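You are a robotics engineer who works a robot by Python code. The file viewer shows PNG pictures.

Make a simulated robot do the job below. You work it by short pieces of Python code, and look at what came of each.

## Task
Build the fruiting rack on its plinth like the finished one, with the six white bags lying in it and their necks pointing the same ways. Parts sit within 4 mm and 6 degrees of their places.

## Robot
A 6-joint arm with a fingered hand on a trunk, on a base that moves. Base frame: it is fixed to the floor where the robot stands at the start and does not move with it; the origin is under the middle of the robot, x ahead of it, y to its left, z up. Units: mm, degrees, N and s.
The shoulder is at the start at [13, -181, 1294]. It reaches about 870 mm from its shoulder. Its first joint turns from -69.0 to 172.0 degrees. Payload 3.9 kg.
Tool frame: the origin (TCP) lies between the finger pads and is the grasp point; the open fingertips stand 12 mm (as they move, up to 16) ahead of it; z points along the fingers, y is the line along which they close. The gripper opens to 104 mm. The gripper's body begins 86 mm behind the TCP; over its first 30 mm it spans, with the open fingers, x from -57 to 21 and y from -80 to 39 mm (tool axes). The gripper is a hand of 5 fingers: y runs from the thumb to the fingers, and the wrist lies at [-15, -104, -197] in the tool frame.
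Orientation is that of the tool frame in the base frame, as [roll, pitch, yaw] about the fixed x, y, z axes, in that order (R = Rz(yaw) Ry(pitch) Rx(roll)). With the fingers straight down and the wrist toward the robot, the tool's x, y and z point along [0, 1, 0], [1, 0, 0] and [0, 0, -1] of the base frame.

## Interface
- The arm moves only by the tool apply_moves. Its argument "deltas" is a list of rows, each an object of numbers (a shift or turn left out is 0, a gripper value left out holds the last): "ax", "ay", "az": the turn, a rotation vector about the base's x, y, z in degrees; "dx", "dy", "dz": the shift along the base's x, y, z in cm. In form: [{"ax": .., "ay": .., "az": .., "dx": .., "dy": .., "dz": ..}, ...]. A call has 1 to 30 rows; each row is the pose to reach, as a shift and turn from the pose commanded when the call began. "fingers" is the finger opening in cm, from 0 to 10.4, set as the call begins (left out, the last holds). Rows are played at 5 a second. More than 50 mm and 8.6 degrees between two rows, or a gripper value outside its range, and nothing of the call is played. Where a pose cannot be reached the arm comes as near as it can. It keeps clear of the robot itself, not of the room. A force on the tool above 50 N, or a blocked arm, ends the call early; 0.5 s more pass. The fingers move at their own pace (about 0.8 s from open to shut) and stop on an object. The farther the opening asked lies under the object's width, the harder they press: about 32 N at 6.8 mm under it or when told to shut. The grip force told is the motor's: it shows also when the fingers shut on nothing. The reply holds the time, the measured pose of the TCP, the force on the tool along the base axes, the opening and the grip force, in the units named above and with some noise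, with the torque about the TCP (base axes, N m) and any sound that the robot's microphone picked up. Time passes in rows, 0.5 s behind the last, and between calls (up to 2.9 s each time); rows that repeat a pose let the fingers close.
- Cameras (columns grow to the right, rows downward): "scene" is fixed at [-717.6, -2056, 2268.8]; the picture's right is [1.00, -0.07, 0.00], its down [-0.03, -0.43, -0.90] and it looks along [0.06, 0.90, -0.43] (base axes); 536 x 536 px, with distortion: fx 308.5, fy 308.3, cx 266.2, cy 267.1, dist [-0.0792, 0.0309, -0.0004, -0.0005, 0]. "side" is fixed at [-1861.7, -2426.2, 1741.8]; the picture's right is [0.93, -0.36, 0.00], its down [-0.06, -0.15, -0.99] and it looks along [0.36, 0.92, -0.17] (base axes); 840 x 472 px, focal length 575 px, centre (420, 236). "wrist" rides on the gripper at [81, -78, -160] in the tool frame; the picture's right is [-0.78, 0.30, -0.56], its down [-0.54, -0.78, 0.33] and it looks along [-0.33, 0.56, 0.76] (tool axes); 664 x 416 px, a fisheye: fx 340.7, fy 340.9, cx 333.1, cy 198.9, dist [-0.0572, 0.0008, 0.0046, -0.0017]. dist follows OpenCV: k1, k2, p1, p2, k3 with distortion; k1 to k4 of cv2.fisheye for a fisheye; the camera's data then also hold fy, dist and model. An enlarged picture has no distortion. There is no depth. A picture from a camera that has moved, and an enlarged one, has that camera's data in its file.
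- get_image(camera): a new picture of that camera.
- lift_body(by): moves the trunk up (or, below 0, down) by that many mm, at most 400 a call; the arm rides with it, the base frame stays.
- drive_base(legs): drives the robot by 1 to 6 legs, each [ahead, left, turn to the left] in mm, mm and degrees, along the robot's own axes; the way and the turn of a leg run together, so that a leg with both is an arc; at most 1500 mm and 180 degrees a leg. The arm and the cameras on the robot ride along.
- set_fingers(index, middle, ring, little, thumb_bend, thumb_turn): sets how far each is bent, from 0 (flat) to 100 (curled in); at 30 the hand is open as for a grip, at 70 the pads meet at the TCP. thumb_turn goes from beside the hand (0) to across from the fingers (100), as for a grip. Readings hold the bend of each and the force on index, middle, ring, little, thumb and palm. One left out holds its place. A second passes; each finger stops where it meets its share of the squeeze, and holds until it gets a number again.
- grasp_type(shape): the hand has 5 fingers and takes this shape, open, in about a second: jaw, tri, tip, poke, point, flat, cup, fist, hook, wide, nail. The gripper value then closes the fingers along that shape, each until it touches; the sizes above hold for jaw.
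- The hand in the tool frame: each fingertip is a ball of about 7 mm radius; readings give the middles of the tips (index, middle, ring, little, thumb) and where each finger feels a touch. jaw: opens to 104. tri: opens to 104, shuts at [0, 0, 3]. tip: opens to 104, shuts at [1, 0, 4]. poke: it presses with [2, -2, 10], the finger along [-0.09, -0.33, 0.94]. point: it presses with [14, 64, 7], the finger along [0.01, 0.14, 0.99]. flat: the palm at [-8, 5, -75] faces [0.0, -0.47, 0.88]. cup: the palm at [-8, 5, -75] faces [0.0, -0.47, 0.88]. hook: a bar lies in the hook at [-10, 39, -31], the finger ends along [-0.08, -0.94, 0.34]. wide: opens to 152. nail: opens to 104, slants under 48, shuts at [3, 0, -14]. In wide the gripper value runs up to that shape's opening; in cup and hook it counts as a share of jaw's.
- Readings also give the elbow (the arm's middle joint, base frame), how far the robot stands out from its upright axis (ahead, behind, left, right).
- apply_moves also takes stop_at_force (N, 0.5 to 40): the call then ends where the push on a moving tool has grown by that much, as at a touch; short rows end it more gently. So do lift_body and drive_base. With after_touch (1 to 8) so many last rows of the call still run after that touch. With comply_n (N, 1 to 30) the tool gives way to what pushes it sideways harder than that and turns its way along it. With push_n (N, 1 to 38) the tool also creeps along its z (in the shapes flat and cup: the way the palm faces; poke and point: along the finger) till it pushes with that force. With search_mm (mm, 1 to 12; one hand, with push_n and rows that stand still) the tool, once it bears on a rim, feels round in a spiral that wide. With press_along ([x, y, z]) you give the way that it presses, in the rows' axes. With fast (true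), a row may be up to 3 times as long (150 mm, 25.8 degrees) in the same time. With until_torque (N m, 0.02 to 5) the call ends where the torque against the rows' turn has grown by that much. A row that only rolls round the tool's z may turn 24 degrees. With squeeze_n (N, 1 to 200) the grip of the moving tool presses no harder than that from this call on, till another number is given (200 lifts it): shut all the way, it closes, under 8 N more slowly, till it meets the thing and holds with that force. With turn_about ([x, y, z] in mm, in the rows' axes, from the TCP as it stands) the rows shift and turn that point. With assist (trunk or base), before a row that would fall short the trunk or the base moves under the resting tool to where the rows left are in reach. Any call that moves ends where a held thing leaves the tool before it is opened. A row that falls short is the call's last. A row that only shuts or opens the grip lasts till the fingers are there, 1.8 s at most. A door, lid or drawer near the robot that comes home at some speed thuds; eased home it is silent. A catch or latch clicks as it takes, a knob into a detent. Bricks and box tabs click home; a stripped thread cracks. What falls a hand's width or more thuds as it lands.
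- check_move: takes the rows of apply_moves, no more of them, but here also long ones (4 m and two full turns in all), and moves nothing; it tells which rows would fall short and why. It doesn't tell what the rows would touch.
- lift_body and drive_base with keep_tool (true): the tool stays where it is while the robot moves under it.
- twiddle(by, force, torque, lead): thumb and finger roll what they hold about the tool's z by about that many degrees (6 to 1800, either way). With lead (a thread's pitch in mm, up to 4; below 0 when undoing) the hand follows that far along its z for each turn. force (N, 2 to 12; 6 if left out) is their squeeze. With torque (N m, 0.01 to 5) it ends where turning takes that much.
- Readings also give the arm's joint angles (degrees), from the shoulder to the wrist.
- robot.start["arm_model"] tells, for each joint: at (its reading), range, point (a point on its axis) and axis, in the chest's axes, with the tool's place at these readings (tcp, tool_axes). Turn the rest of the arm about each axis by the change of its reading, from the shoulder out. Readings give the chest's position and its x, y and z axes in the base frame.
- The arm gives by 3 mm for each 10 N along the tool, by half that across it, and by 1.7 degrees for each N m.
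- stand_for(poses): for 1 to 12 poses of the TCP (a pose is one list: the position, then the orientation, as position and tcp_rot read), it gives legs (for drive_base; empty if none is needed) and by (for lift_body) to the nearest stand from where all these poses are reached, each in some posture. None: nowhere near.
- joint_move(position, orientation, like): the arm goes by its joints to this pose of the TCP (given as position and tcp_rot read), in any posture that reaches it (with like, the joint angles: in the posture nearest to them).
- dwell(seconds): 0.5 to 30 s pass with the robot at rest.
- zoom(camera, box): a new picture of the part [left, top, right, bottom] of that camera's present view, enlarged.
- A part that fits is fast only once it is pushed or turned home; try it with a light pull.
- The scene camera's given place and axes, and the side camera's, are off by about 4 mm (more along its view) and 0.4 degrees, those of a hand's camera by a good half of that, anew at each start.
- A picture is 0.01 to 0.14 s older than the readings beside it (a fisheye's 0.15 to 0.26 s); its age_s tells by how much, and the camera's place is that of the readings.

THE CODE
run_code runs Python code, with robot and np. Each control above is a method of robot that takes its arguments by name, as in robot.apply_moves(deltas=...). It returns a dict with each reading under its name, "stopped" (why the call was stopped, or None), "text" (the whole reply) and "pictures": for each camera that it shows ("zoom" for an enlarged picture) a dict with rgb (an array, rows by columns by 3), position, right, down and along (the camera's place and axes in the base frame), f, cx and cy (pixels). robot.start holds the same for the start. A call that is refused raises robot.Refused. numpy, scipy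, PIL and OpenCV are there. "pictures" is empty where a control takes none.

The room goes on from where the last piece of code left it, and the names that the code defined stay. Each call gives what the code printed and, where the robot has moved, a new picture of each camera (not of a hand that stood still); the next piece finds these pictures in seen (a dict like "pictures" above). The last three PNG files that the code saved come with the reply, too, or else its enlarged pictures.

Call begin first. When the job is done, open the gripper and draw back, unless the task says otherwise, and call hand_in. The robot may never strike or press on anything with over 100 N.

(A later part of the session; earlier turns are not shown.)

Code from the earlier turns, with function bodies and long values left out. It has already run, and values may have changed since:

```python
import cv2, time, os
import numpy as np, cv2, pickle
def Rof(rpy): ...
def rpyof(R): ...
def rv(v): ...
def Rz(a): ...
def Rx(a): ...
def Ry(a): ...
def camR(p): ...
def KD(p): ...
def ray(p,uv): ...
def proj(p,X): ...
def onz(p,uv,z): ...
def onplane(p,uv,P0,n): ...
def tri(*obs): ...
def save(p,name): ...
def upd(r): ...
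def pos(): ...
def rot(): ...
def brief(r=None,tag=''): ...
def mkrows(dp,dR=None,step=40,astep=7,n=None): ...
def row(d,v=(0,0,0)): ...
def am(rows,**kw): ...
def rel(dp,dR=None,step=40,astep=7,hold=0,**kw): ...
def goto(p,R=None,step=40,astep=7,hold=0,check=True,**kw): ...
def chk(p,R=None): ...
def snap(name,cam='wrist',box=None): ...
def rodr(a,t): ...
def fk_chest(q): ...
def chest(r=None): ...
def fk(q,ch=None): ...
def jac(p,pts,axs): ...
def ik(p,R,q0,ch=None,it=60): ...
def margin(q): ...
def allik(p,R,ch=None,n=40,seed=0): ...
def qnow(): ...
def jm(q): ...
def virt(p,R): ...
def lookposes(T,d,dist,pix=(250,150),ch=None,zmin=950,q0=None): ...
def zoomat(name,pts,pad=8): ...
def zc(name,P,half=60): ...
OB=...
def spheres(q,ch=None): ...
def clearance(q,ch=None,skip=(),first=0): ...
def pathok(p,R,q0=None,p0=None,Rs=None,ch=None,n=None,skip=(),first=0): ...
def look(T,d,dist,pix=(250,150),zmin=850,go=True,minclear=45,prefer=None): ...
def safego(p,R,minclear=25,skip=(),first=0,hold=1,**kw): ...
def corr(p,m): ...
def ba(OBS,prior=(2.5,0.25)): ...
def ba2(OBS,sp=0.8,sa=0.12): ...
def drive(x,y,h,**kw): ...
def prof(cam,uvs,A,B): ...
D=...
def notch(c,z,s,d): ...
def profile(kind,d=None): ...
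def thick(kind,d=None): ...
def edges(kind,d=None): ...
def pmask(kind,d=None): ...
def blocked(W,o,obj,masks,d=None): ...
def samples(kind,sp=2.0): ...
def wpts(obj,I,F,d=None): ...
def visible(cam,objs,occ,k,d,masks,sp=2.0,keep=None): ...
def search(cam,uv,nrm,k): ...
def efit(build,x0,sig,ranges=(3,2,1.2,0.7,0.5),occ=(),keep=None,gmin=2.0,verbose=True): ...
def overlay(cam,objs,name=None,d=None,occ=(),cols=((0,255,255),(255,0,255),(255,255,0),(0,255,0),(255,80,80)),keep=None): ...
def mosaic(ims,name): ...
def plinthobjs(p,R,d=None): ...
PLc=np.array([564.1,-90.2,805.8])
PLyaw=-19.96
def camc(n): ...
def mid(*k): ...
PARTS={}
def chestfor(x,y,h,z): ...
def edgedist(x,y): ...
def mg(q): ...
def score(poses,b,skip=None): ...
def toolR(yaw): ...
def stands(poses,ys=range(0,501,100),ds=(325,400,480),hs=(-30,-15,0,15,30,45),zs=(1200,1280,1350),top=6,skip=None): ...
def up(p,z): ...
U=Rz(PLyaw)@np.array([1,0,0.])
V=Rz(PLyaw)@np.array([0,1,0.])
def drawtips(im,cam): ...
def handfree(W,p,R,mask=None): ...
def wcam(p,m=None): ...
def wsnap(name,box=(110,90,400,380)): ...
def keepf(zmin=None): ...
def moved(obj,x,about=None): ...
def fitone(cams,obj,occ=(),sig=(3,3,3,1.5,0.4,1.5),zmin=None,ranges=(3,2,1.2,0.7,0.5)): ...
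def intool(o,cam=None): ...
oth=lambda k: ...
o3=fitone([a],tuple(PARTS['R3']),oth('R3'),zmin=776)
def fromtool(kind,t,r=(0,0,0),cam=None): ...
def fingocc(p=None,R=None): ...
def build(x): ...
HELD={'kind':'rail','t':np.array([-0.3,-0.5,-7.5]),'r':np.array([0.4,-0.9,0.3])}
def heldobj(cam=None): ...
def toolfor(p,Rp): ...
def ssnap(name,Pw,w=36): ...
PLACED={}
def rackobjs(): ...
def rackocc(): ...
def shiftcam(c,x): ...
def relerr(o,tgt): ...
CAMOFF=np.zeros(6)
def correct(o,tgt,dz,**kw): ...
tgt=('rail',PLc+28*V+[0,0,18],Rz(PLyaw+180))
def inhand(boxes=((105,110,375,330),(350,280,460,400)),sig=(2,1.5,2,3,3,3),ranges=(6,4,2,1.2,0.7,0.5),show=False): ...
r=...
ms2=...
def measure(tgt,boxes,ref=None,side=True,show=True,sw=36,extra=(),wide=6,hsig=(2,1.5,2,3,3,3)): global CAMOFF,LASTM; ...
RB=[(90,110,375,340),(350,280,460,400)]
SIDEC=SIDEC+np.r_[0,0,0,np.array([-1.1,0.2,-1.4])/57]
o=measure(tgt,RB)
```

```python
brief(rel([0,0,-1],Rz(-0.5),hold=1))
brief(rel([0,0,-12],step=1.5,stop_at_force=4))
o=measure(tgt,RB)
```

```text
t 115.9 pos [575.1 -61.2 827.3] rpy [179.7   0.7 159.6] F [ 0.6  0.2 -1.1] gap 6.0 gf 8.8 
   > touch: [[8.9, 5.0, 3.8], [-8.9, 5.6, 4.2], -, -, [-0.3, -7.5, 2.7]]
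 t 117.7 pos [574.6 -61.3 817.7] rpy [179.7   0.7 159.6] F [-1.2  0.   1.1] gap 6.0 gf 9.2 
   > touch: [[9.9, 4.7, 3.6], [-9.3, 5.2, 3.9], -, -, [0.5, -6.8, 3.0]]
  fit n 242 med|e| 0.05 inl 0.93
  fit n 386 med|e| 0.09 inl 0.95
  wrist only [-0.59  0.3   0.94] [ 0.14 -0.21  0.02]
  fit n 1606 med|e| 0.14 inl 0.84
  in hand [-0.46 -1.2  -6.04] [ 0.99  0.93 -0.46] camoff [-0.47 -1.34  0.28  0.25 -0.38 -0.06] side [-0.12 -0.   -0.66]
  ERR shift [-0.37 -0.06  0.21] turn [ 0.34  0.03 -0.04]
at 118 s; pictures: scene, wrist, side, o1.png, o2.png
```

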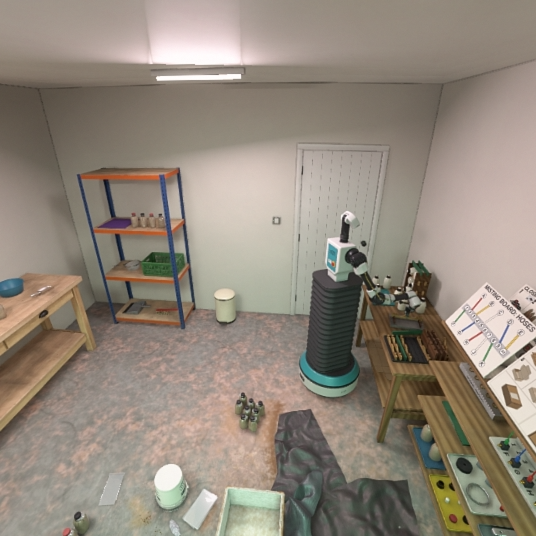

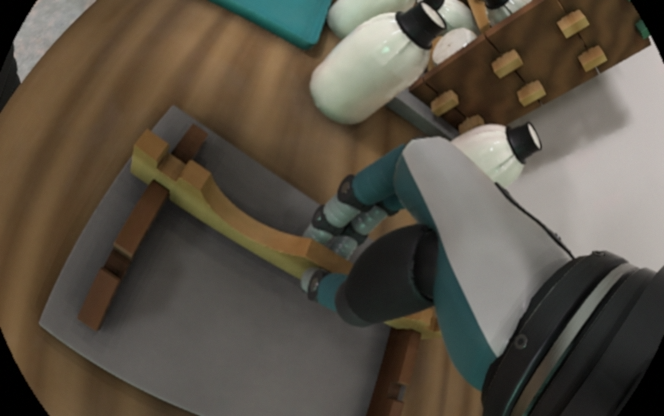

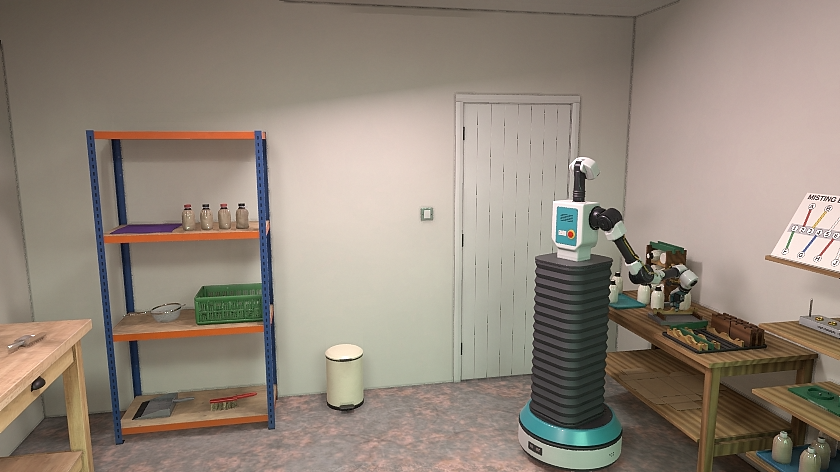

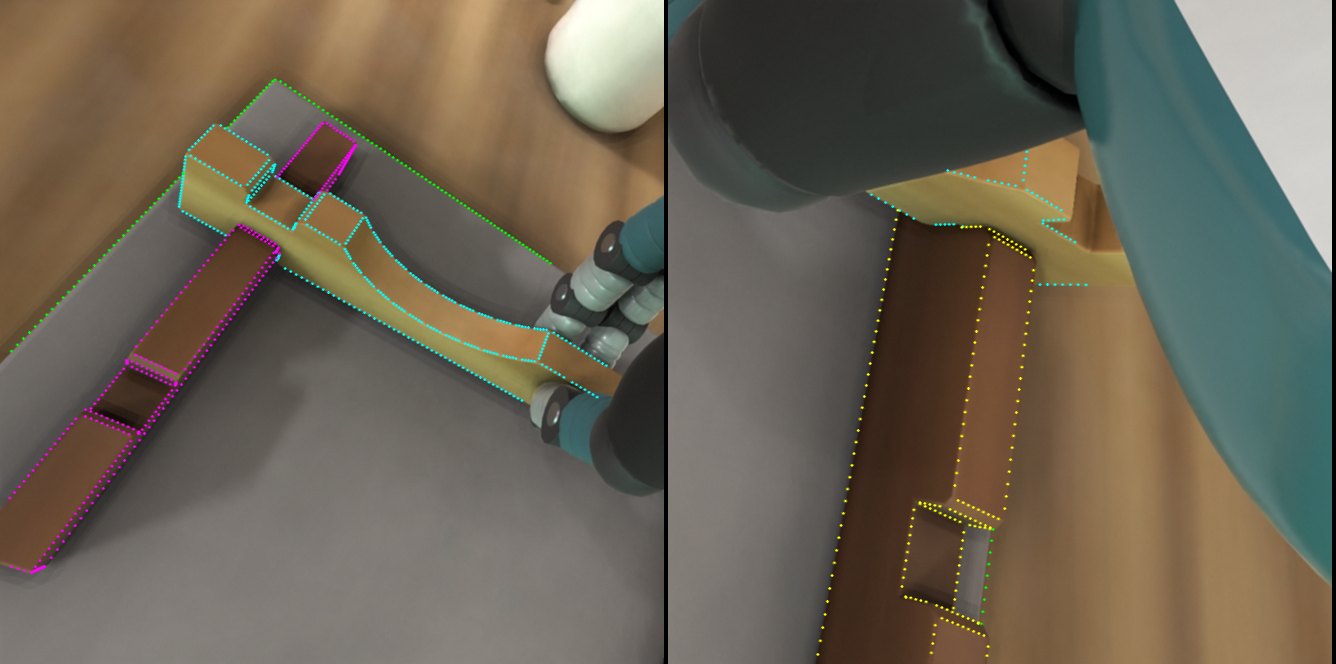

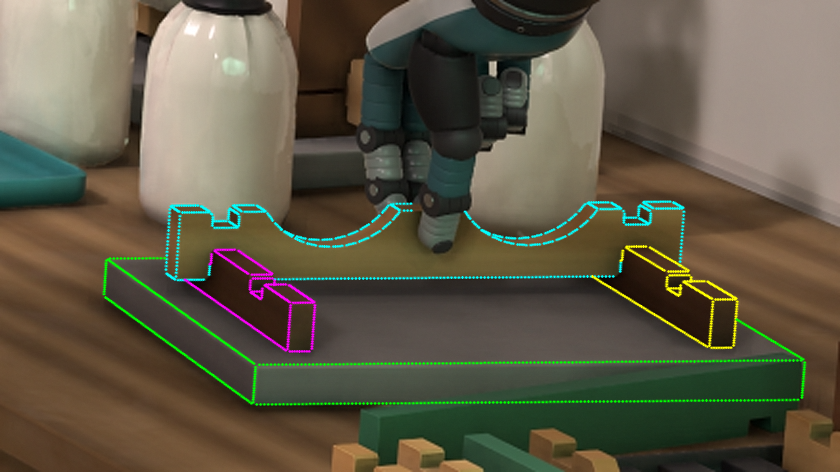

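```python
pk = r'''
def release(name,tgt,op=2.2,lift=110):
    r=am([row([0,0,0])]*4,fingers=op); brief(r)
    brief(rel([0,0,20],step=5)); brief(rel([0,0,lift-20],step=25))
    PLACED[name]=tgt; PARTS.pop(name,None)
def others(k): return [tuple(v) for n,v in PARTS.items() if n!=k]
def fitpart(name,boxes=((105,90,400,350),(350,280,460,400)),zmin=776,show=True,ranges=(5,3,2,1.2,0.7,0.5)):
    cams=[wsnap('q%d'%i,b) for i,b in enumerate(boxes)]
    o=fitone(cams,tuple(PARTS[name]),others(name),zmin=zmin,sig=(3,3,2,1.0,0.3,1.0),ranges=ranges); PARTS[name]=list(o)
    t_,r_=intool(o); print('  ',name,o[1],'in tool',t_,r_)
    if show: mosaic([drawtips(overlay(c,[o],keep=keepf(zmin),occ=others(name)),c) for c in cams[:2]],'o1.png')
    return t_,r_
def yawof(R): return np.degrees(np.arctan2(R[1,0],R[0,0]))
def hover(name,h=14,op=1.8,yaw=None,dx=0,**kw):
    k,c,Rp=PARTS[name]; yw=yawof(Rp) if yaw is None else yaw; Rg=toolR(yw); c=c+Rg@[dx,0,0]
    safego(np.r_[c[:2],max(c[2]+90,940)],Rg,skip=('tray',),fingers=op,step=35,astep=6,minclear=15)
    safego(up(c,h),Rg,skip=('tray','table','panels'),step=20,hold=2,minclear=15)
    return fitpart(name,**kw)
def grab(name,t_,r_,depth=6.5,bias=0.5,sq=10,dx=0,**kw):
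    R=rot(); brief(rel(R@[t_[0]+dx,t_[1]+bias,t_[2]-10],R@rv([0,0,r_[2]])@R.T,hold=2,step=3))
    t_,r_=fitpart(name,**kw); R=rot()
    if abs(t_[1]+bias)>0.6 or abs(t_[0]+dx)>1.2: brief(rel(R@[t_[0]+dx,t_[1]+bias,0],hold=1))
    r=rel([0,0,-(t_[2]+depth)],step=3,stop_at_force=3); brief(r)
    if r['stopped']: return False
    r=am([row([0,0,0])]*6,fingers=0,squeeze_n=sq); brief(r); print(r['finger forces'])
    HELD.update(kind=PARTS[name][0],t=np.array([-dx,-0.8,-depth]),r=np.zeros(3))
    return True
'''
open('/workdir/pk.py','w').write(pk); exec(pk)
release('R4',tgt)
OB['rack']=([564,-90,793],-20,[126,82,31])
PARTS['R3']=[o3[0],o3[1],Rz(80.4)]
c=PARTS['R3'][1]
print(score([(up(c,z),toolR(80.4)) for z in(-5,140)],(22,97,15,1345)))
print(score([(up(c,z),toolR(80.4)) for z in(-5,140)],(0,20,0,1345)))
```

```text
t 119.4 pos [574.1 -60.9 816.6] rpy [179.7   0.7 159.6] F [-0.5  0.3 -0.1] gap 20.7 gf 0.1 
 t 120.7 pos [572.9 -61.3 836.3] rpy [179.7   0.7 159.6] F [0.3 0.3 0.7] gap 20.7 gf 0.0 
 t 122.1 pos [575.  -59.5 927.3] rpy [179.7   0.7 159.6] F [-0.1 -0.1  0.4] gap 20.7 gf 0.0 
-1
25.207566264292243
at 122 s; pictures: scene, wrist, side
```

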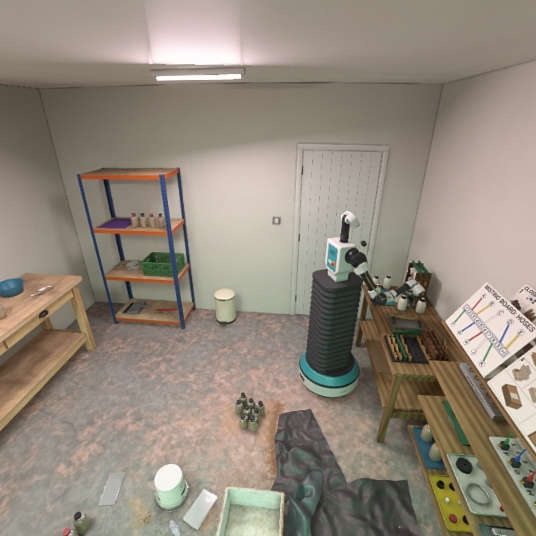

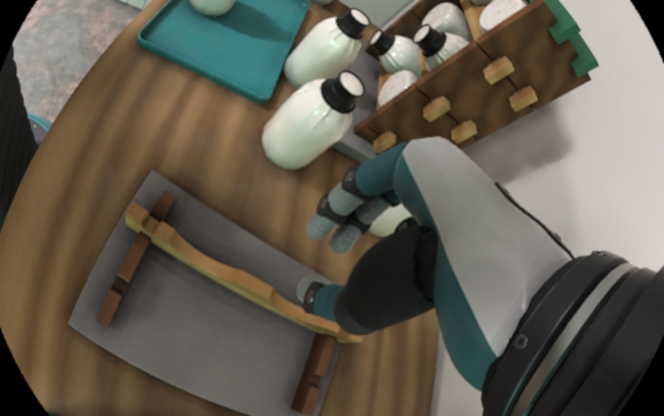

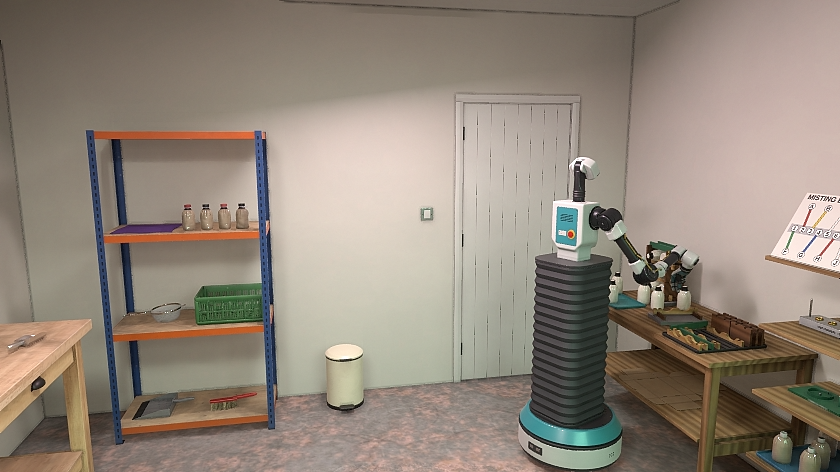

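```python
safego([550,-196,960],toolR(95.5))
drive(-10,20,0)
t_,r_=hover('R3')
```

```text
path True [ -4.92  45.39   0.   110.43  30.43 -65.62  26.21] 33 0.26 (93.0, 'rack', 0)
 t 125.3 pos [ 548.8 -198.8  957.6] rpy [180.   -0.2  95.6] F [ 0.  -0.4 -0.5] gap 20.7 gf 0.2 
 t 127.7 pos [ 422.5 -405.   957.6] rpy [-179.8   -0.1   80.3] F [-0.3 -1.1  0.2] gap 20.7 gf 0.1 
base [-11.9, 22.1, -0.1]
path True [ -9.38  45.39   0.   111.1   28.67 -62.01  27.61] 33 0.26 (104.0, 'panels', 2)
 t 128.5 pos [ 406.4 -398.4  942.3] rpy [-179.8    0.    80.4] F [ 0.6 -0.2 -0.4] gap 17.5 gf 0.0 
path True [ -5.17  28.98   0.    89.79  21.59 -48.21  12.42] 37 0.31 (216.0, 'rack', 10)
 t 130.7 pos [ 405.3 -398.6  808.4] rpy [179.7  -0.3  80.5] F [-0.6  0.3  0. ] gap 17.5 gf 0.0 
  fit n 234 med|e| 0.13 inl 0.92
  d [-2.23  0.97 -0.33 -0.8  -0.25  0.08] sd [0.08 0.1  0.18 0.35 0.13 0.06]
   R3 [ 405.23 -401.12  797.1 ] in tool [-2.56  0.29 11.29] [-0.5  -0.05  0.02]
at 131 s; pictures: scene, wrist, side, o1.png
```

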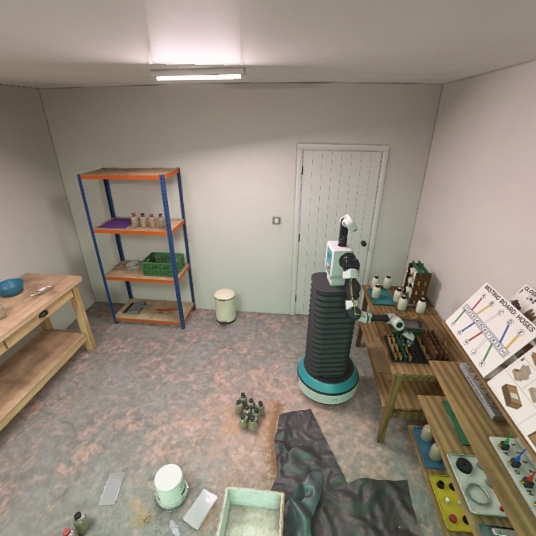

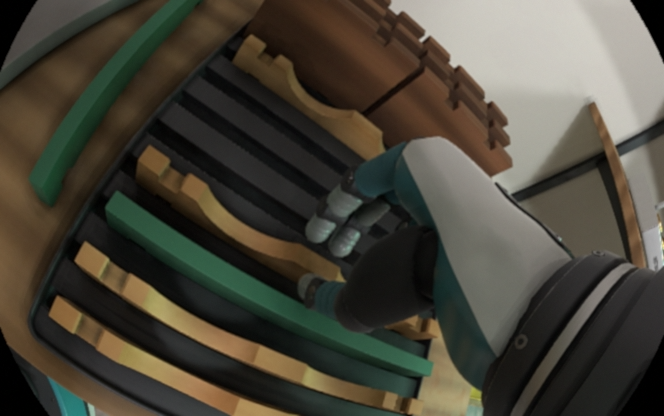

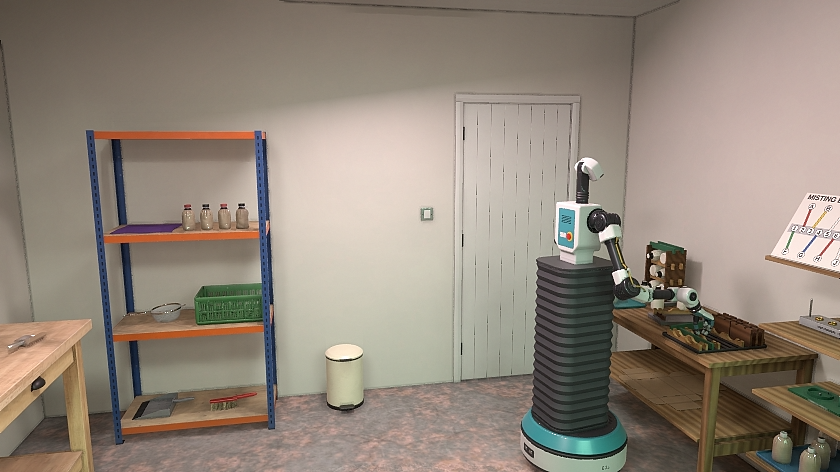

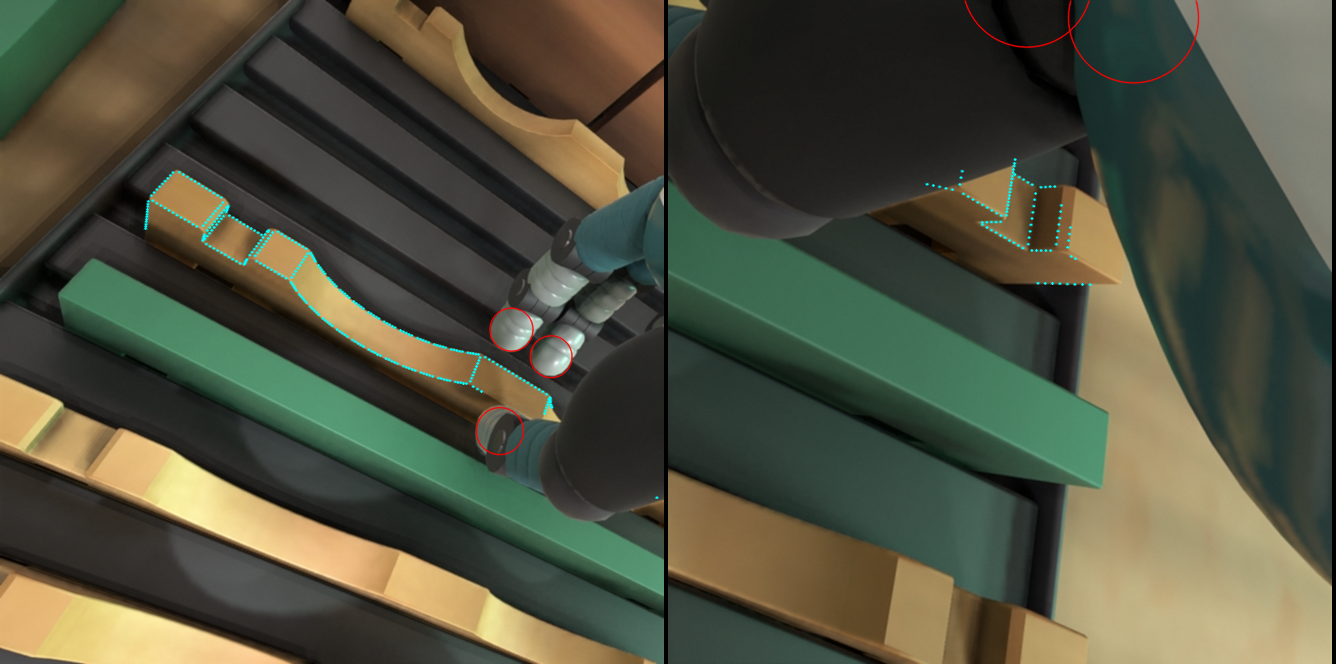

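```python
assert grab('R3',t_,r_,show=False)
brief(rel([0,0,24],step=4)); brief(rel([0,0,140],step=20,hold=1))
inhand()
PARTS.pop('R3')
drive(18,100,15)
tgt=('rail',PLc-28*V+[0,0,18],Rz(PLyaw+180))
def approach(tgt,high=110,low=30,skip=('rack',)):
    p_,R_=toolfor(up(tgt[1],high),tgt[2]); safego(p_,R_,step=30,astep=5,skip=skip)
    inhand()
    p_,R_=toolfor(up(tgt[1],low),tgt[2]); safego(p_,R_,skip=skip,step=15,hold=2)
approach(tgt)
o=measure(tgt,RB)
```

```text
t 131.4 pos [ 407.4 -401.   809.1] rpy [179.7  -0.2  80.5] F [0.2 0.2 0.8] gap 17.5 gf 0.0 
  fit n 242 med|e| 0.13 inl 0.93
  d [ 0.96 -1.25  1.46 -0.16  0.02 -0.01] sd [0.09 0.09 0.17 0.33 0.13 0.06]
   R3 [ 406.6  -400.38  798.59] in tool [ 0.44 -0.94 10.51] [-0.66  0.03  0.03]
 t 133.0 pos [ 406.1 -400.3  790.7] rpy [179.8  -0.2  80.5] F [ 0.7  0.2 -0.9] gap 17.5 gf 0.0 
 t 135.0 pos [ 406.2 -400.2  790.6] rpy [179.7  -0.3  80.5] F [0.6 0.2 0. ] gap 8.1 gf 9.4 
   > touch: [[9.1, 5.7, 4.2], [-7.9, 6.0, 4.0], -, -, [0.4, -5.8, 2.4]]
[4.5, 4.3, 0.0, 0.0, 8.7, 0.0]
 t 136.6 pos [ 406.  -399.4  815.2] rpy [179.7  -0.2  80.5] F [-0.1 -0.1 -0.7] gap 9.1 gf 9.9 
   > touch: [[8.6, 5.8, 4.3], [-8.1, 6.0, 3.4], -, -, [-0.4, -6.2, 3.3]]
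 t 138.5 pos [ 404.5 -401.4  955.3] rpy [179.8  -0.2  80.5] F [-0.3 -0.4 -0.5] gap 9.1 gf 10.1 
   > touch: [[9.0, 6.5, 3.6], [-7.8, 6.5, 2.6], -, -, [-0.1, -6.4, 3.1]]
  fit n 254 med|e| 0.05 inl 0.96
  in hand [ 0.52  0.38 -7.97] [ 3.06 -0.72  0.04]
 t 140.8 pos [ 530.8 -201.7  953.9] rpy [179.8  -0.2  95.5] F [ 0.3 -0.1 -1.3] gap 9.0 gf 10.3 
   > touch: [[9.3, 6.1, 3.8], [-8.7, 5.9, 3.4], -, -, [1.0, -6.0, 3.2]]
base [15.0, 98.5, 14.7]
path True [ 14.87  36.71   0.    89.4   69.64 -81.13 -53.8 ] 33 0.24 (95.0, 'panels', 2)
 t 144.1 pos [ 554.8 -114.2  927.8] rpy [177.   -0.8 160.2] F [0.  0.8 0.1] gap 9.4 gf 9.9 
   > touch: [[9.0, 5.9, 3.0], [-8.7, 5.9, 3.1], -, -, [1.0, -5.8, 3.0]]
  fit n 252 med|e| 0.03 inl 0.98
  in hand [ 0.35 -0.04 -7.87] [ 2.61 -0.68 -0.28]
path True [ 16.02  30.13   0.    76.04  64.77 -76.15 -65.04] 35 0.31 (59.0, 'table', 0)
 t 146.4 pos [ 555.3 -119.2  846.1] rpy [177.1  -0.4 159.6] F [-0.1 -0.4 -0.4] gap 9.4 gf 10.1 
   > touch: [[8.5, 6.7, 2.9], [-7.2, 6.1, 2.6], -, -, [1.2, -5.5, 2.8]]
  fit n 259 med|e| 0.05 inl 0.96
  fit n 792 med|e| 0.15 inl 0.80
  wrist only [ 0.03  2.53 29.01] [-1.22 -0.59 -0.19]
  fit n 2213 med|e| 0.16 inl 0.79
  in hand [-0.03 -0.99 -9.34] [ 1.56  0.86 -0.44] camoff [-0.91  0.68 -1.27  0.18 -0.41 -0.08] side [-0.68 -0.35 -1.54]
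  ERR shift [-0.58  3.44 30.3 ] turn [-1.65 -0.92 -0.05]
at 146 s; pictures: scene, wrist, side, o1.png, o2.png
```

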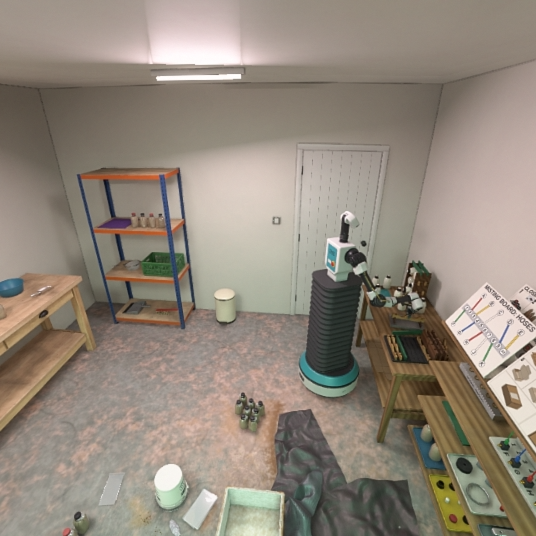

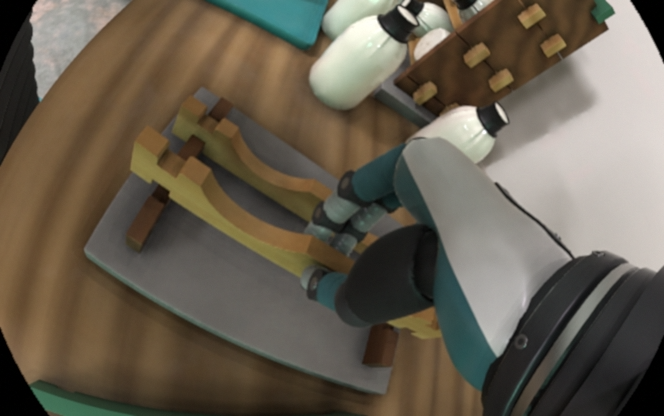

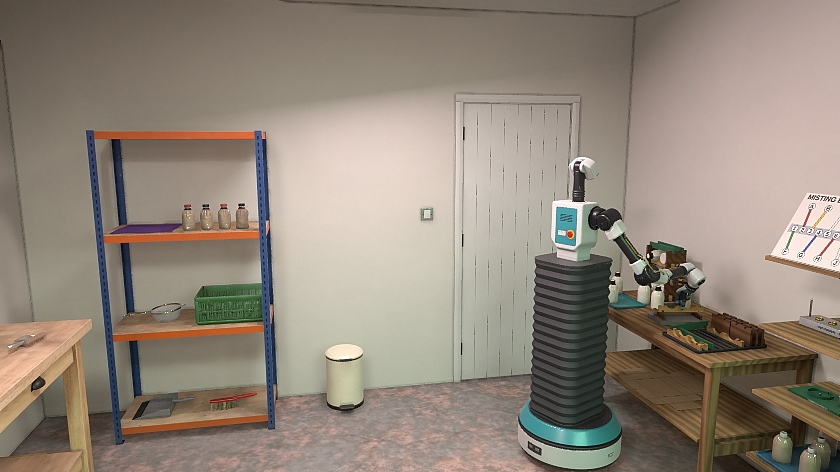

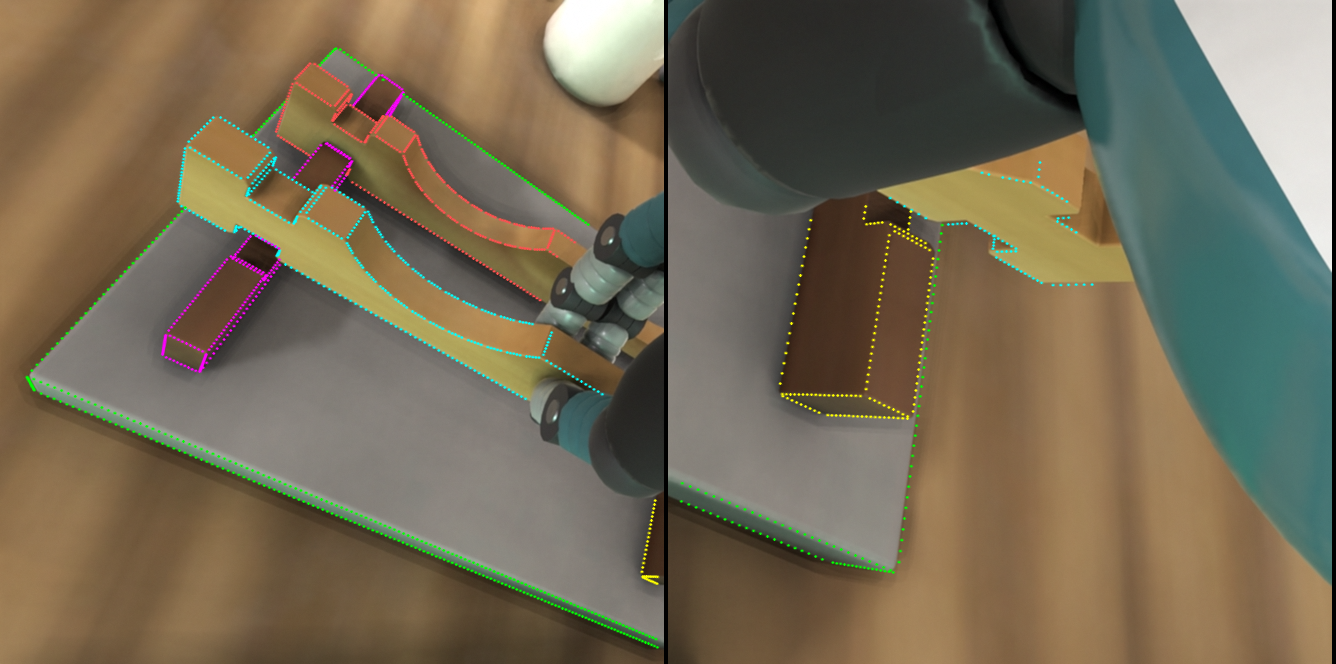

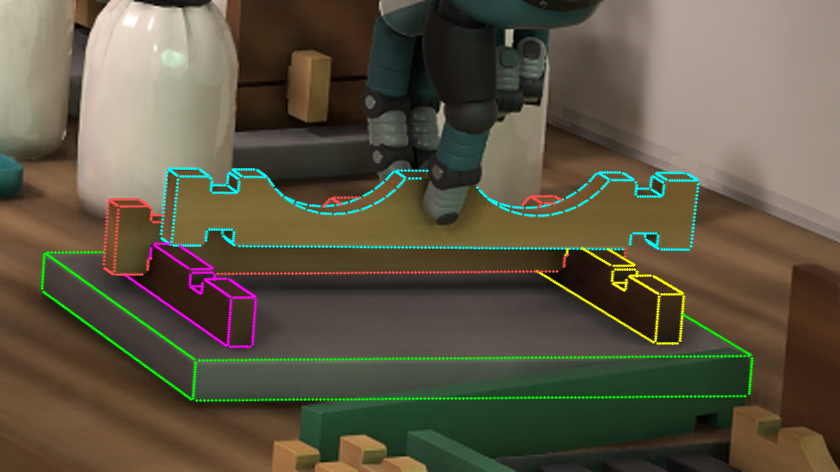

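```python
ef2 = r'''
def efit(build,x0,sig,ranges=(3,2,1.2,0.7,0.5),occ=(),keep=None,gmin=2.0,verbose=True,xinit=None):
    x0=np.array(x0,float); sig=np.array(sig,float); x=x0.copy() if xinit is None else np.array(xinit,float); vis=None
    for ri,rg in enumerate(ranges):
      if ri in(0,len(ranges)//2) or vis is None:
        cams,objs,d=build(x); masks={}; vis=[]
        for ci,cam in enumerate(cams):
            for k in range(len(objs)):
                I,F,W,T,uv=visible(cam,objs,occ,k,d,masks,keep=keep)
                if len(I)>=3: vis.append((ci,k,I,F))
      for rep in range(2):
        cams,objs,d=build(x); M=[]
        for ci,k,I,F in vis:
            cam=cams[ci]; W,T=wpts(objs[k],I,F,d); uv=proj(cam,W)
            tg=proj(cam,W+T*0.5)-uv; tg/=np.linalg.norm(tg,axis=1)[:,None]; nrm=np.c_[-tg[:,1],tg[:,0]]
            mmpx=np.median((W-cam['position'])@cam['along'])/cam['f']
            off,g=search(cam,uv,nrm,max(2.0,rg/mmpx)); ok=g>gmin
            if ok.any(): M.append((ci,k,I[ok],F[ok],(uv+nrm*off[:,None])[ok],nrm[ok],np.minimum(g[ok]/8,1)*(0.5 if cam.get('cam') in('side','scene') else 1),mmpx))
        if not M: print('no edges'); return x,None
        def res(x):
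            cams,objs,d=build(x)
            return np.concatenate([((proj(cams[ci],wpts(objs[k],I,F,d)[0])-m)*nrm).sum(1)*mmpx for ci,k,I,F,m,nrm,w,mmpx in M])
        w0=np.concatenate([m[6] for m in M]); e=res(x)
        J=np.stack([(res(x+np.eye(len(x))[i]*sig[i]*0.02)-e)/0.02 for i in range(len(x))],1)
        sc=max(0.18,rg/4); dz=np.zeros(len(x)); z=(x-x0)/sig
        for it in range(12):
            s_=max(sc,rg/2) if it<3 else sc
            w=w0/(1+((e+J@dz)/s_)**2)/0.45**2
            H=J.T@(J*w[:,None])+np.eye(len(x)); dz=-np.linalg.solve(H,J.T@(w*e)+z)
        x=x+dz*sig; e=e+J@dz
    global FITQ; FITQ=(len(e),np.median(np.abs(e)),np.mean(np.abs(e)<0.35))
    if verbose: print('  fit n %d med|e| %.2f inl %.2f'%FITQ)
    return x,np.sqrt(np.diag(np.linalg.inv(H)))*sig
def noslab(): return [o for o in rackobjs() if o[0]!='plinth']
'''
open('/workdir/ef2.py','w').write(ef2); exec(ef2)
t0=time.time(); o=measure(tgt,RB,ref=noslab()); print(time.time()-t0)
```

```text
fit n 260 med|e| 0.05 inl 0.97
  fit n 480 med|e| 0.13 inl 0.88
  wrist only [-0.43  3.05 29.29] [-1.34 -0.92 -0.03]
  fit n 1632 med|e| 0.13 inl 0.85
  in hand [ 0.29 -0.6  -8.78] [ 1.86  0.53 -0.31] camoff [-0.69  0.15 -0.82  0.29 -0.07  0.1 ] side [-0.22 -0.09 -0.36]
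  ERR shift [-0.69  3.44 30.21] turn [-1.34 -0.95 -0.01]
7.558675050735474
at 146 s; pictures: o1.png, o2.png
```

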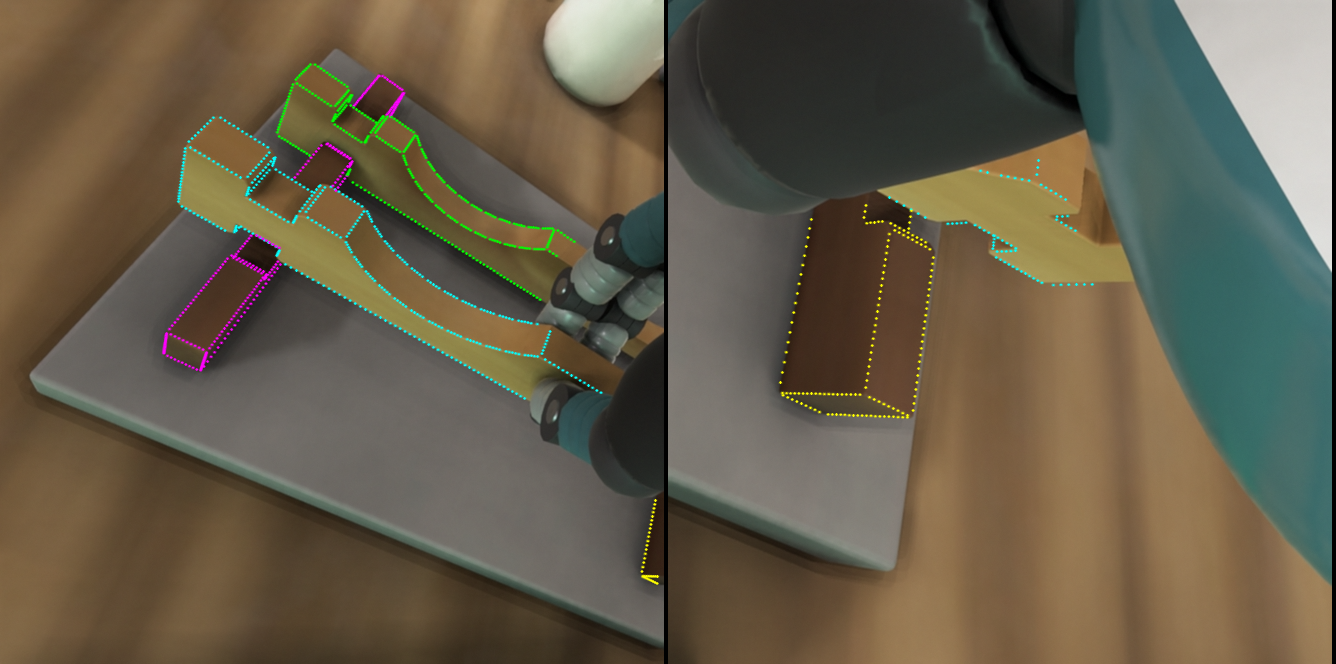

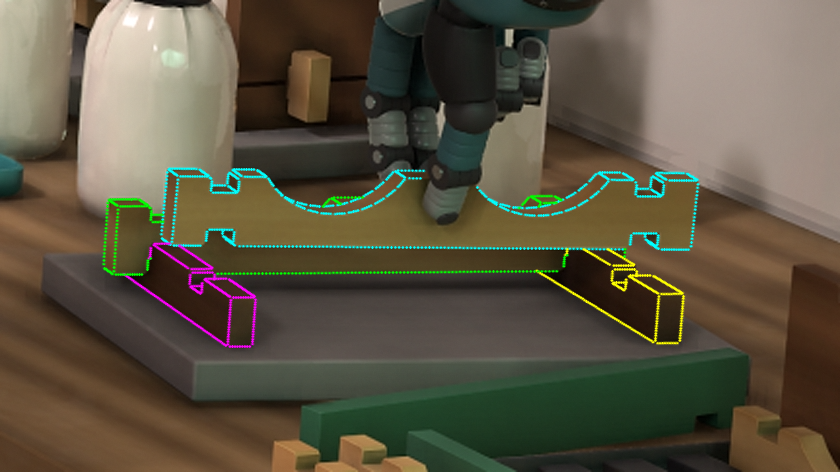

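```python
se = r'''
def enderr(o,tgt):
    half={'panel':28,'rail':100,'tie':100}[tgt[0]]; H={'panel':D['PH'],'rail':D['RH'],'tie':D['TH']}[tgt[0]]
    L=np.array([[half,0,-H+4],[-half,0,-H+4]]); return (L@o[2].T+o[1]-tgt[1])@tgt[2]-L
def seat(o,tgt,boxes,ref=None,F=4,**kw):
    ref=noslab() if ref is None else ref
    for it in range(4):
        correct(o,tgt,20,step=3,astep=0.7,stop_at_force=5 if it else None) if it else correct(o,tgt,20,step=3,astep=0.7)
        o=measure(tgt,boxes,ref=ref,show=False,**kw); e=enderr(o,tgt); print('  ends',e.ravel())
        if np.abs(e[:,:2]).max()<1.1 and abs(relerr(o,tgt)[1][0])<1.2: break
    r=correct(o,tgt,11.5,step=2,astep=0.5,stop_at_force=3,hold=1)
    o=measure(tgt,boxes,ref=ref,show=False,**kw); e=enderr(o,tgt); print('  ends',e.ravel())
    if r['stopped'] or e[:,2].min()>14: print('NOT ENTERED'); return measure(tgt,boxes,ref=ref,**kw)
    for it in range(2):
        if np.abs(e[:,:2]).max()<1.0: break
        correct(o,tgt,10.5,step=2,astep=0.5,stop_at_force=3,hold=1)
        o=measure(tgt,boxes,ref=ref,show=False,**kw); e=enderr(o,tgt); print('  ends',e.ravel())
    brief(rel([0,0,-(e[:,2].mean()+2.5)],step=1.5,stop_at_force=F))
    o=measure(tgt,boxes,ref=ref,**kw); print('  FINAL ends',enderr(o,tgt).ravel()); return o
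'''
open('/workdir/se.py','w').write(se); exec(se)
o=seat(o,tgt,RB)
```

```text
t 147.6 pos [ 556.1 -115.3  835.4] rpy [178.5   0.6 159.6] F [ 0.2 -0.6 -0.2] gap 9.4 gf 10.0 
   > touch: [[8.8, 6.0, 2.9], [-7.4, 5.5, 2.5], -, -, [0.5, -6.2, 3.2]]
  fit n 260 med|e| 0.05 inl 0.97
  fit n 461 med|e| 0.14 inl 0.83
  wrist only [-0.58 -0.18 20.51] [ 0.13 -0.02 -0.02]
  fit n 1611 med|e| 0.13 inl 0.85
  in hand [ 0.41 -0.15 -7.67] [ 1.95  0.69 -0.34] camoff [-0.44 -0.89  0.71  0.35 -0.25  0.02] side [-0.12 -0.17 -0.45]
  ERR shift [-0.44 -0.29 19.97] turn [ 0.04  0.02 -0.07]
  ends [-0.45 -0.4  19.93 -0.45 -0.15 20.01]
 t 149.0 pos [ 555.9 -115.1  827.4] rpy [178.5   0.6 159.6] F [ 0.2 -1.  -1. ] gap 9.4 gf 10.0 
   > touch: [[9.2, 6.1, 2.2], [-7.6, 6.0, 2.3], -, -, [0.4, -5.5, 2.9]]
  fit n 259 med|e| 0.05 inl 0.96
  fit n 441 med|e| 0.14 inl 0.84
  wrist only [-0.1  -0.14 11.97] [ 0.04  0.04 -0.04]
  fit n 1580 med|e| 0.13 inl 0.85
  in hand [ 0.4  -0.11 -7.61] [ 1.98  0.74 -0.35] camoff [-0.64 -0.95  0.19  0.44 -0.29  0.02] side [-0.23 -0.24 -0.75]
  ERR shift [-0.02 -0.31 11.39] turn [-0.03 -0.01 -0.07]
  ends [-0.01 -0.44 11.41 -0.01 -0.21 11.36]
 t 151.9 pos [ 555.4 -115.1  815.5] rpy [178.5   0.6 159.6] F [ 0.3 -0.4  0. ] gap 9.6 gf 10.3 STOP:stopped in row 10: the force on the tool changed by as much as was asked; the commanded pose now lies on the row's line, as far along as the tool got
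   > touch: [[9.3, 5.7, 3.4], [-8.5, 5.7, 2.9], -, -, [0.7, -5.9, 2.7]]
  fit n 234 med|e| 0.05 inl 0.96
  fit n 432 med|e| 0.14 inl 0.85
  wrist only [-0.18 -0.43  0.16] [0.23 0.11 0.07]
  fit n 1527 med|e| 0.14 inl 0.82
  in hand [ 0.45 -0.38 -8.26] [ 2.09  0.66 -0.45] camoff [ 0.18 -0.62  0.15  0.32 -0.2   0.05] side [-0.32 -0.27 -0.77]
  ERR shift [-0.14 -0.46  0.08] turn [0.23 0.02 0.06]
  FINAL ends [-0.16 -0.24  0.04 -0.16 -0.46  0.12]
at 152 s; pictures: scene, wrist, side, o1.png, o2.png
```

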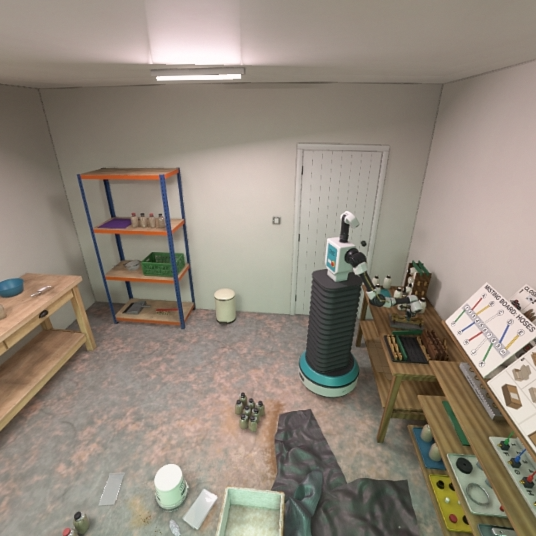

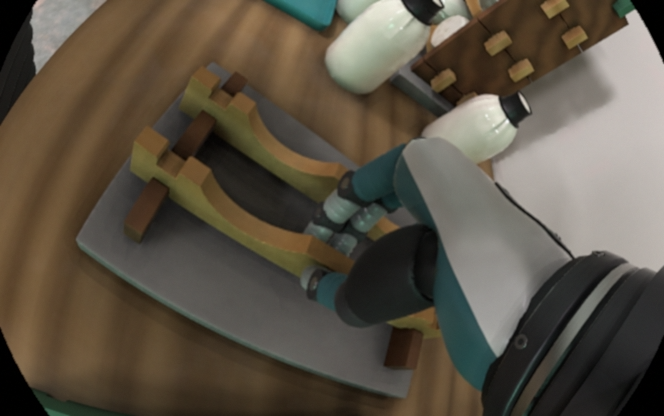

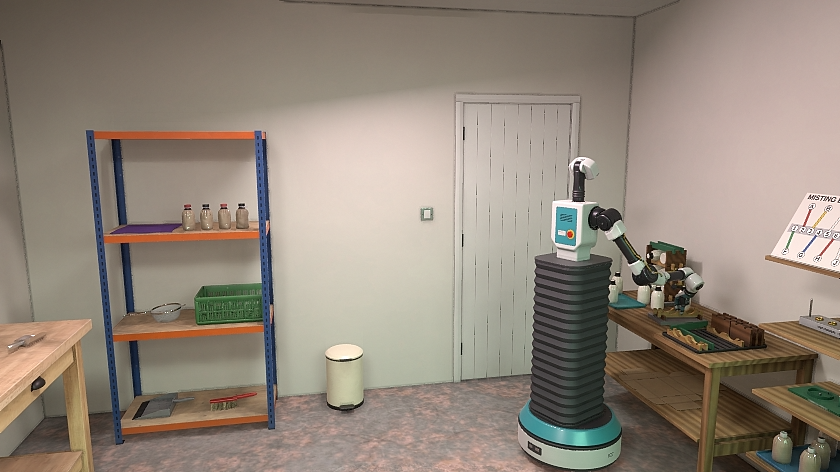

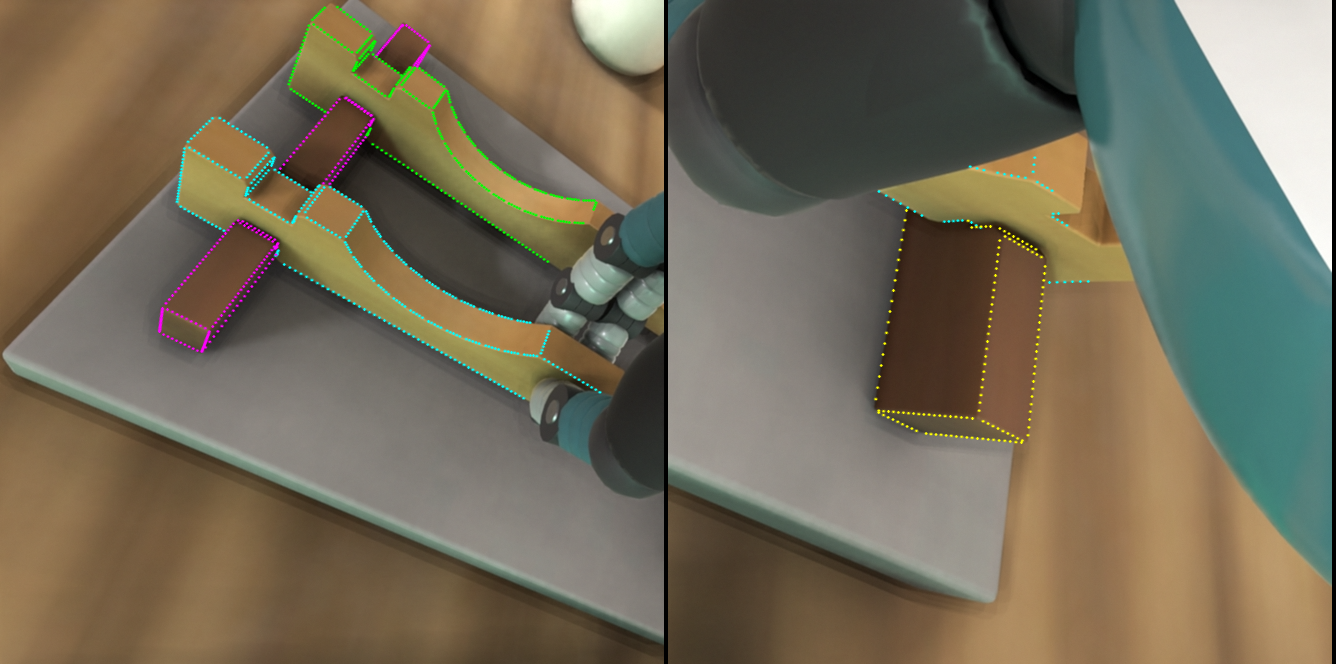

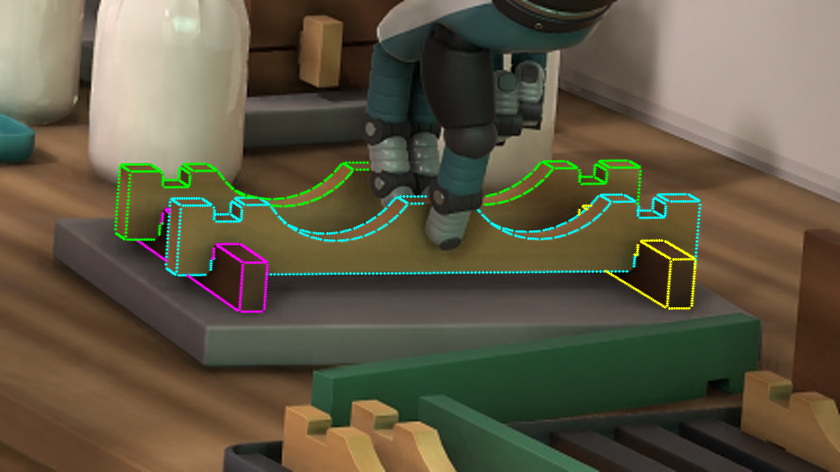

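```python
release('R3',tgt,lift=150)
bg = r'''
TZ=763.
def bagpick(xy,az,t,s,h=66,z0=TZ):
    hv=Rz(az)@np.array([1,0,0.]); t=np.radians(t); upv=np.array([0,0,1.])
    z=hv*np.cos(t)-upv*np.sin(t); x=s*(hv*np.sin(t)+upv*np.cos(t)); R=np.array([x,np.cross(z,x),z]).T
    return np.r_[xy,z0+h]-R@[0,0,3.5],R
def bagplace(tier,su,nv,t,s,h=66,roll=0):
    a=nv*V; t=np.radians(t); dn=rv(a*roll)@np.array([0,0,-1.])
    z=dn*np.cos(t)-a*np.sin(t); x=s*(dn*np.sin(t)+a*np.cos(t)); R=np.array([x,np.cross(z,x),z]).T
    return PLc+su*48*U+a*(h-50)+[0,0,36+96*tier]-R@[0,0,3.5],R
'''
open('/workdir/bg.py','w').write(bg); exec(bg)
t0=time.time()
for t in (20,30,45):
    print('t',t)
    for nm,args in (('A',(1,1,t,1)),('B',(-1,-1,t,-1))):
        for tier in (0,2):
            p,R=bagplace(tier,*args)
            print(' ',nm,tier,stands([(p,R),(up(p,80),R)],ys=range(0,501,100),ds=(325,420),hs=(-30,-15,0,15,30),zs=(1250,1350),top=3,skip=('rack',)))
print(time.time()-t0)
```

```text
t 153.5 pos [ 556.8 -115.   815.5] rpy [178.5   0.6 159.6] F [ 0.3 -0.1  0.2] gap 24.4 gf 0.0 
 t 154.8 pos [ 555.2 -116.   834.6] rpy [178.5   0.6 159.6] F [0.3 0.1 1.4] gap 24.4 gf 0.0 
 t 156.5 pos [ 554.7 -114.3  965.3] rpy [178.5   0.6 159.6] F [-0.9 -1.   0.6] gap 24.4 gf 0.0 
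t 20
  A 0 [(np.float64(34.3), 53, 300, 15, 1350), (np.float64(33.8), 70, 400, 15, 1350), (np.float64(33.8), -44, 300, 15, 1250)]
  A 2 [(np.float64(32.6), 87, 500, 0, 1350), (np.float64(29.4), -27, 400, 15, 1350), (np.float64(28.1), -27, 400, 0, 1250)]
  B 0 [(np.float64(38.8), -44, 300, 0, 1250), (np.float64(38.5), 70, 400, -15, 1250), (np.float64(37.7), -61, 200, 15, 1350)]
  B 2 [(np.float64(30.8), -44, 300, 0, 1350), (np.float64(30.4), -27, 400, -15, 1350), (np.float64(29.1), 87, 500, -15, 1350)]
t 30
  A 0 [(np.float64(35.6), 70, 400, 15, 1350), (np.float64(33.3), 87, 500, 0, 1250), (np.float64(30.6), -44, 300, 15, 1250)]
  A 2 [(np.float64(33.4), 87, 500, 0, 1350), (np.float64(31.7), -27, 400, 15, 1350), (np.float64(26.5), -44, 300, 15, 1350)]
  B 0 [(np.float64(35.8), -44, 300, 0, 1250), (np.float64(34.2), 70, 400, -15, 1250), (np.float64(33.5), -78, 100, 15, 1250)]
  B 2 [(np.float64(33.9), 70, 400, -15, 1350), (np.float64(32.6), -44, 300, 0, 1350), (np.float64(29.9), -61, 200, 0, 1350)]
t 45
  A 0 [(22.0, 87, 500, 15, 1250), (22.0, 87, 500, 0, 1250), (22.0, 70, 400, 30, 1350)]
  A 2 [(np.float64(36.2), 87, 500, 0, 1350), (np.float64(30.9), -27, 400, 15, 1350), (np.float64(28.1), 87, 500, 0, 1250)]
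  B 0 [(np.float64(35.6), 53, 300, -15, 1250), (np.float64(34.4), -61, 200, 0, 1250), (np.float64(34.3), -78, 100, 15, 1250)]
  B 2 [(np.float64(39.1), -61, 200, 0, 1350), (np.float64(38.8), 53, 300, -15, 1350), (np.float64(34.7), -61, 200, 0, 1250)]
43.956525564193726
at 157 s; pictures: scene, wrist, side
```

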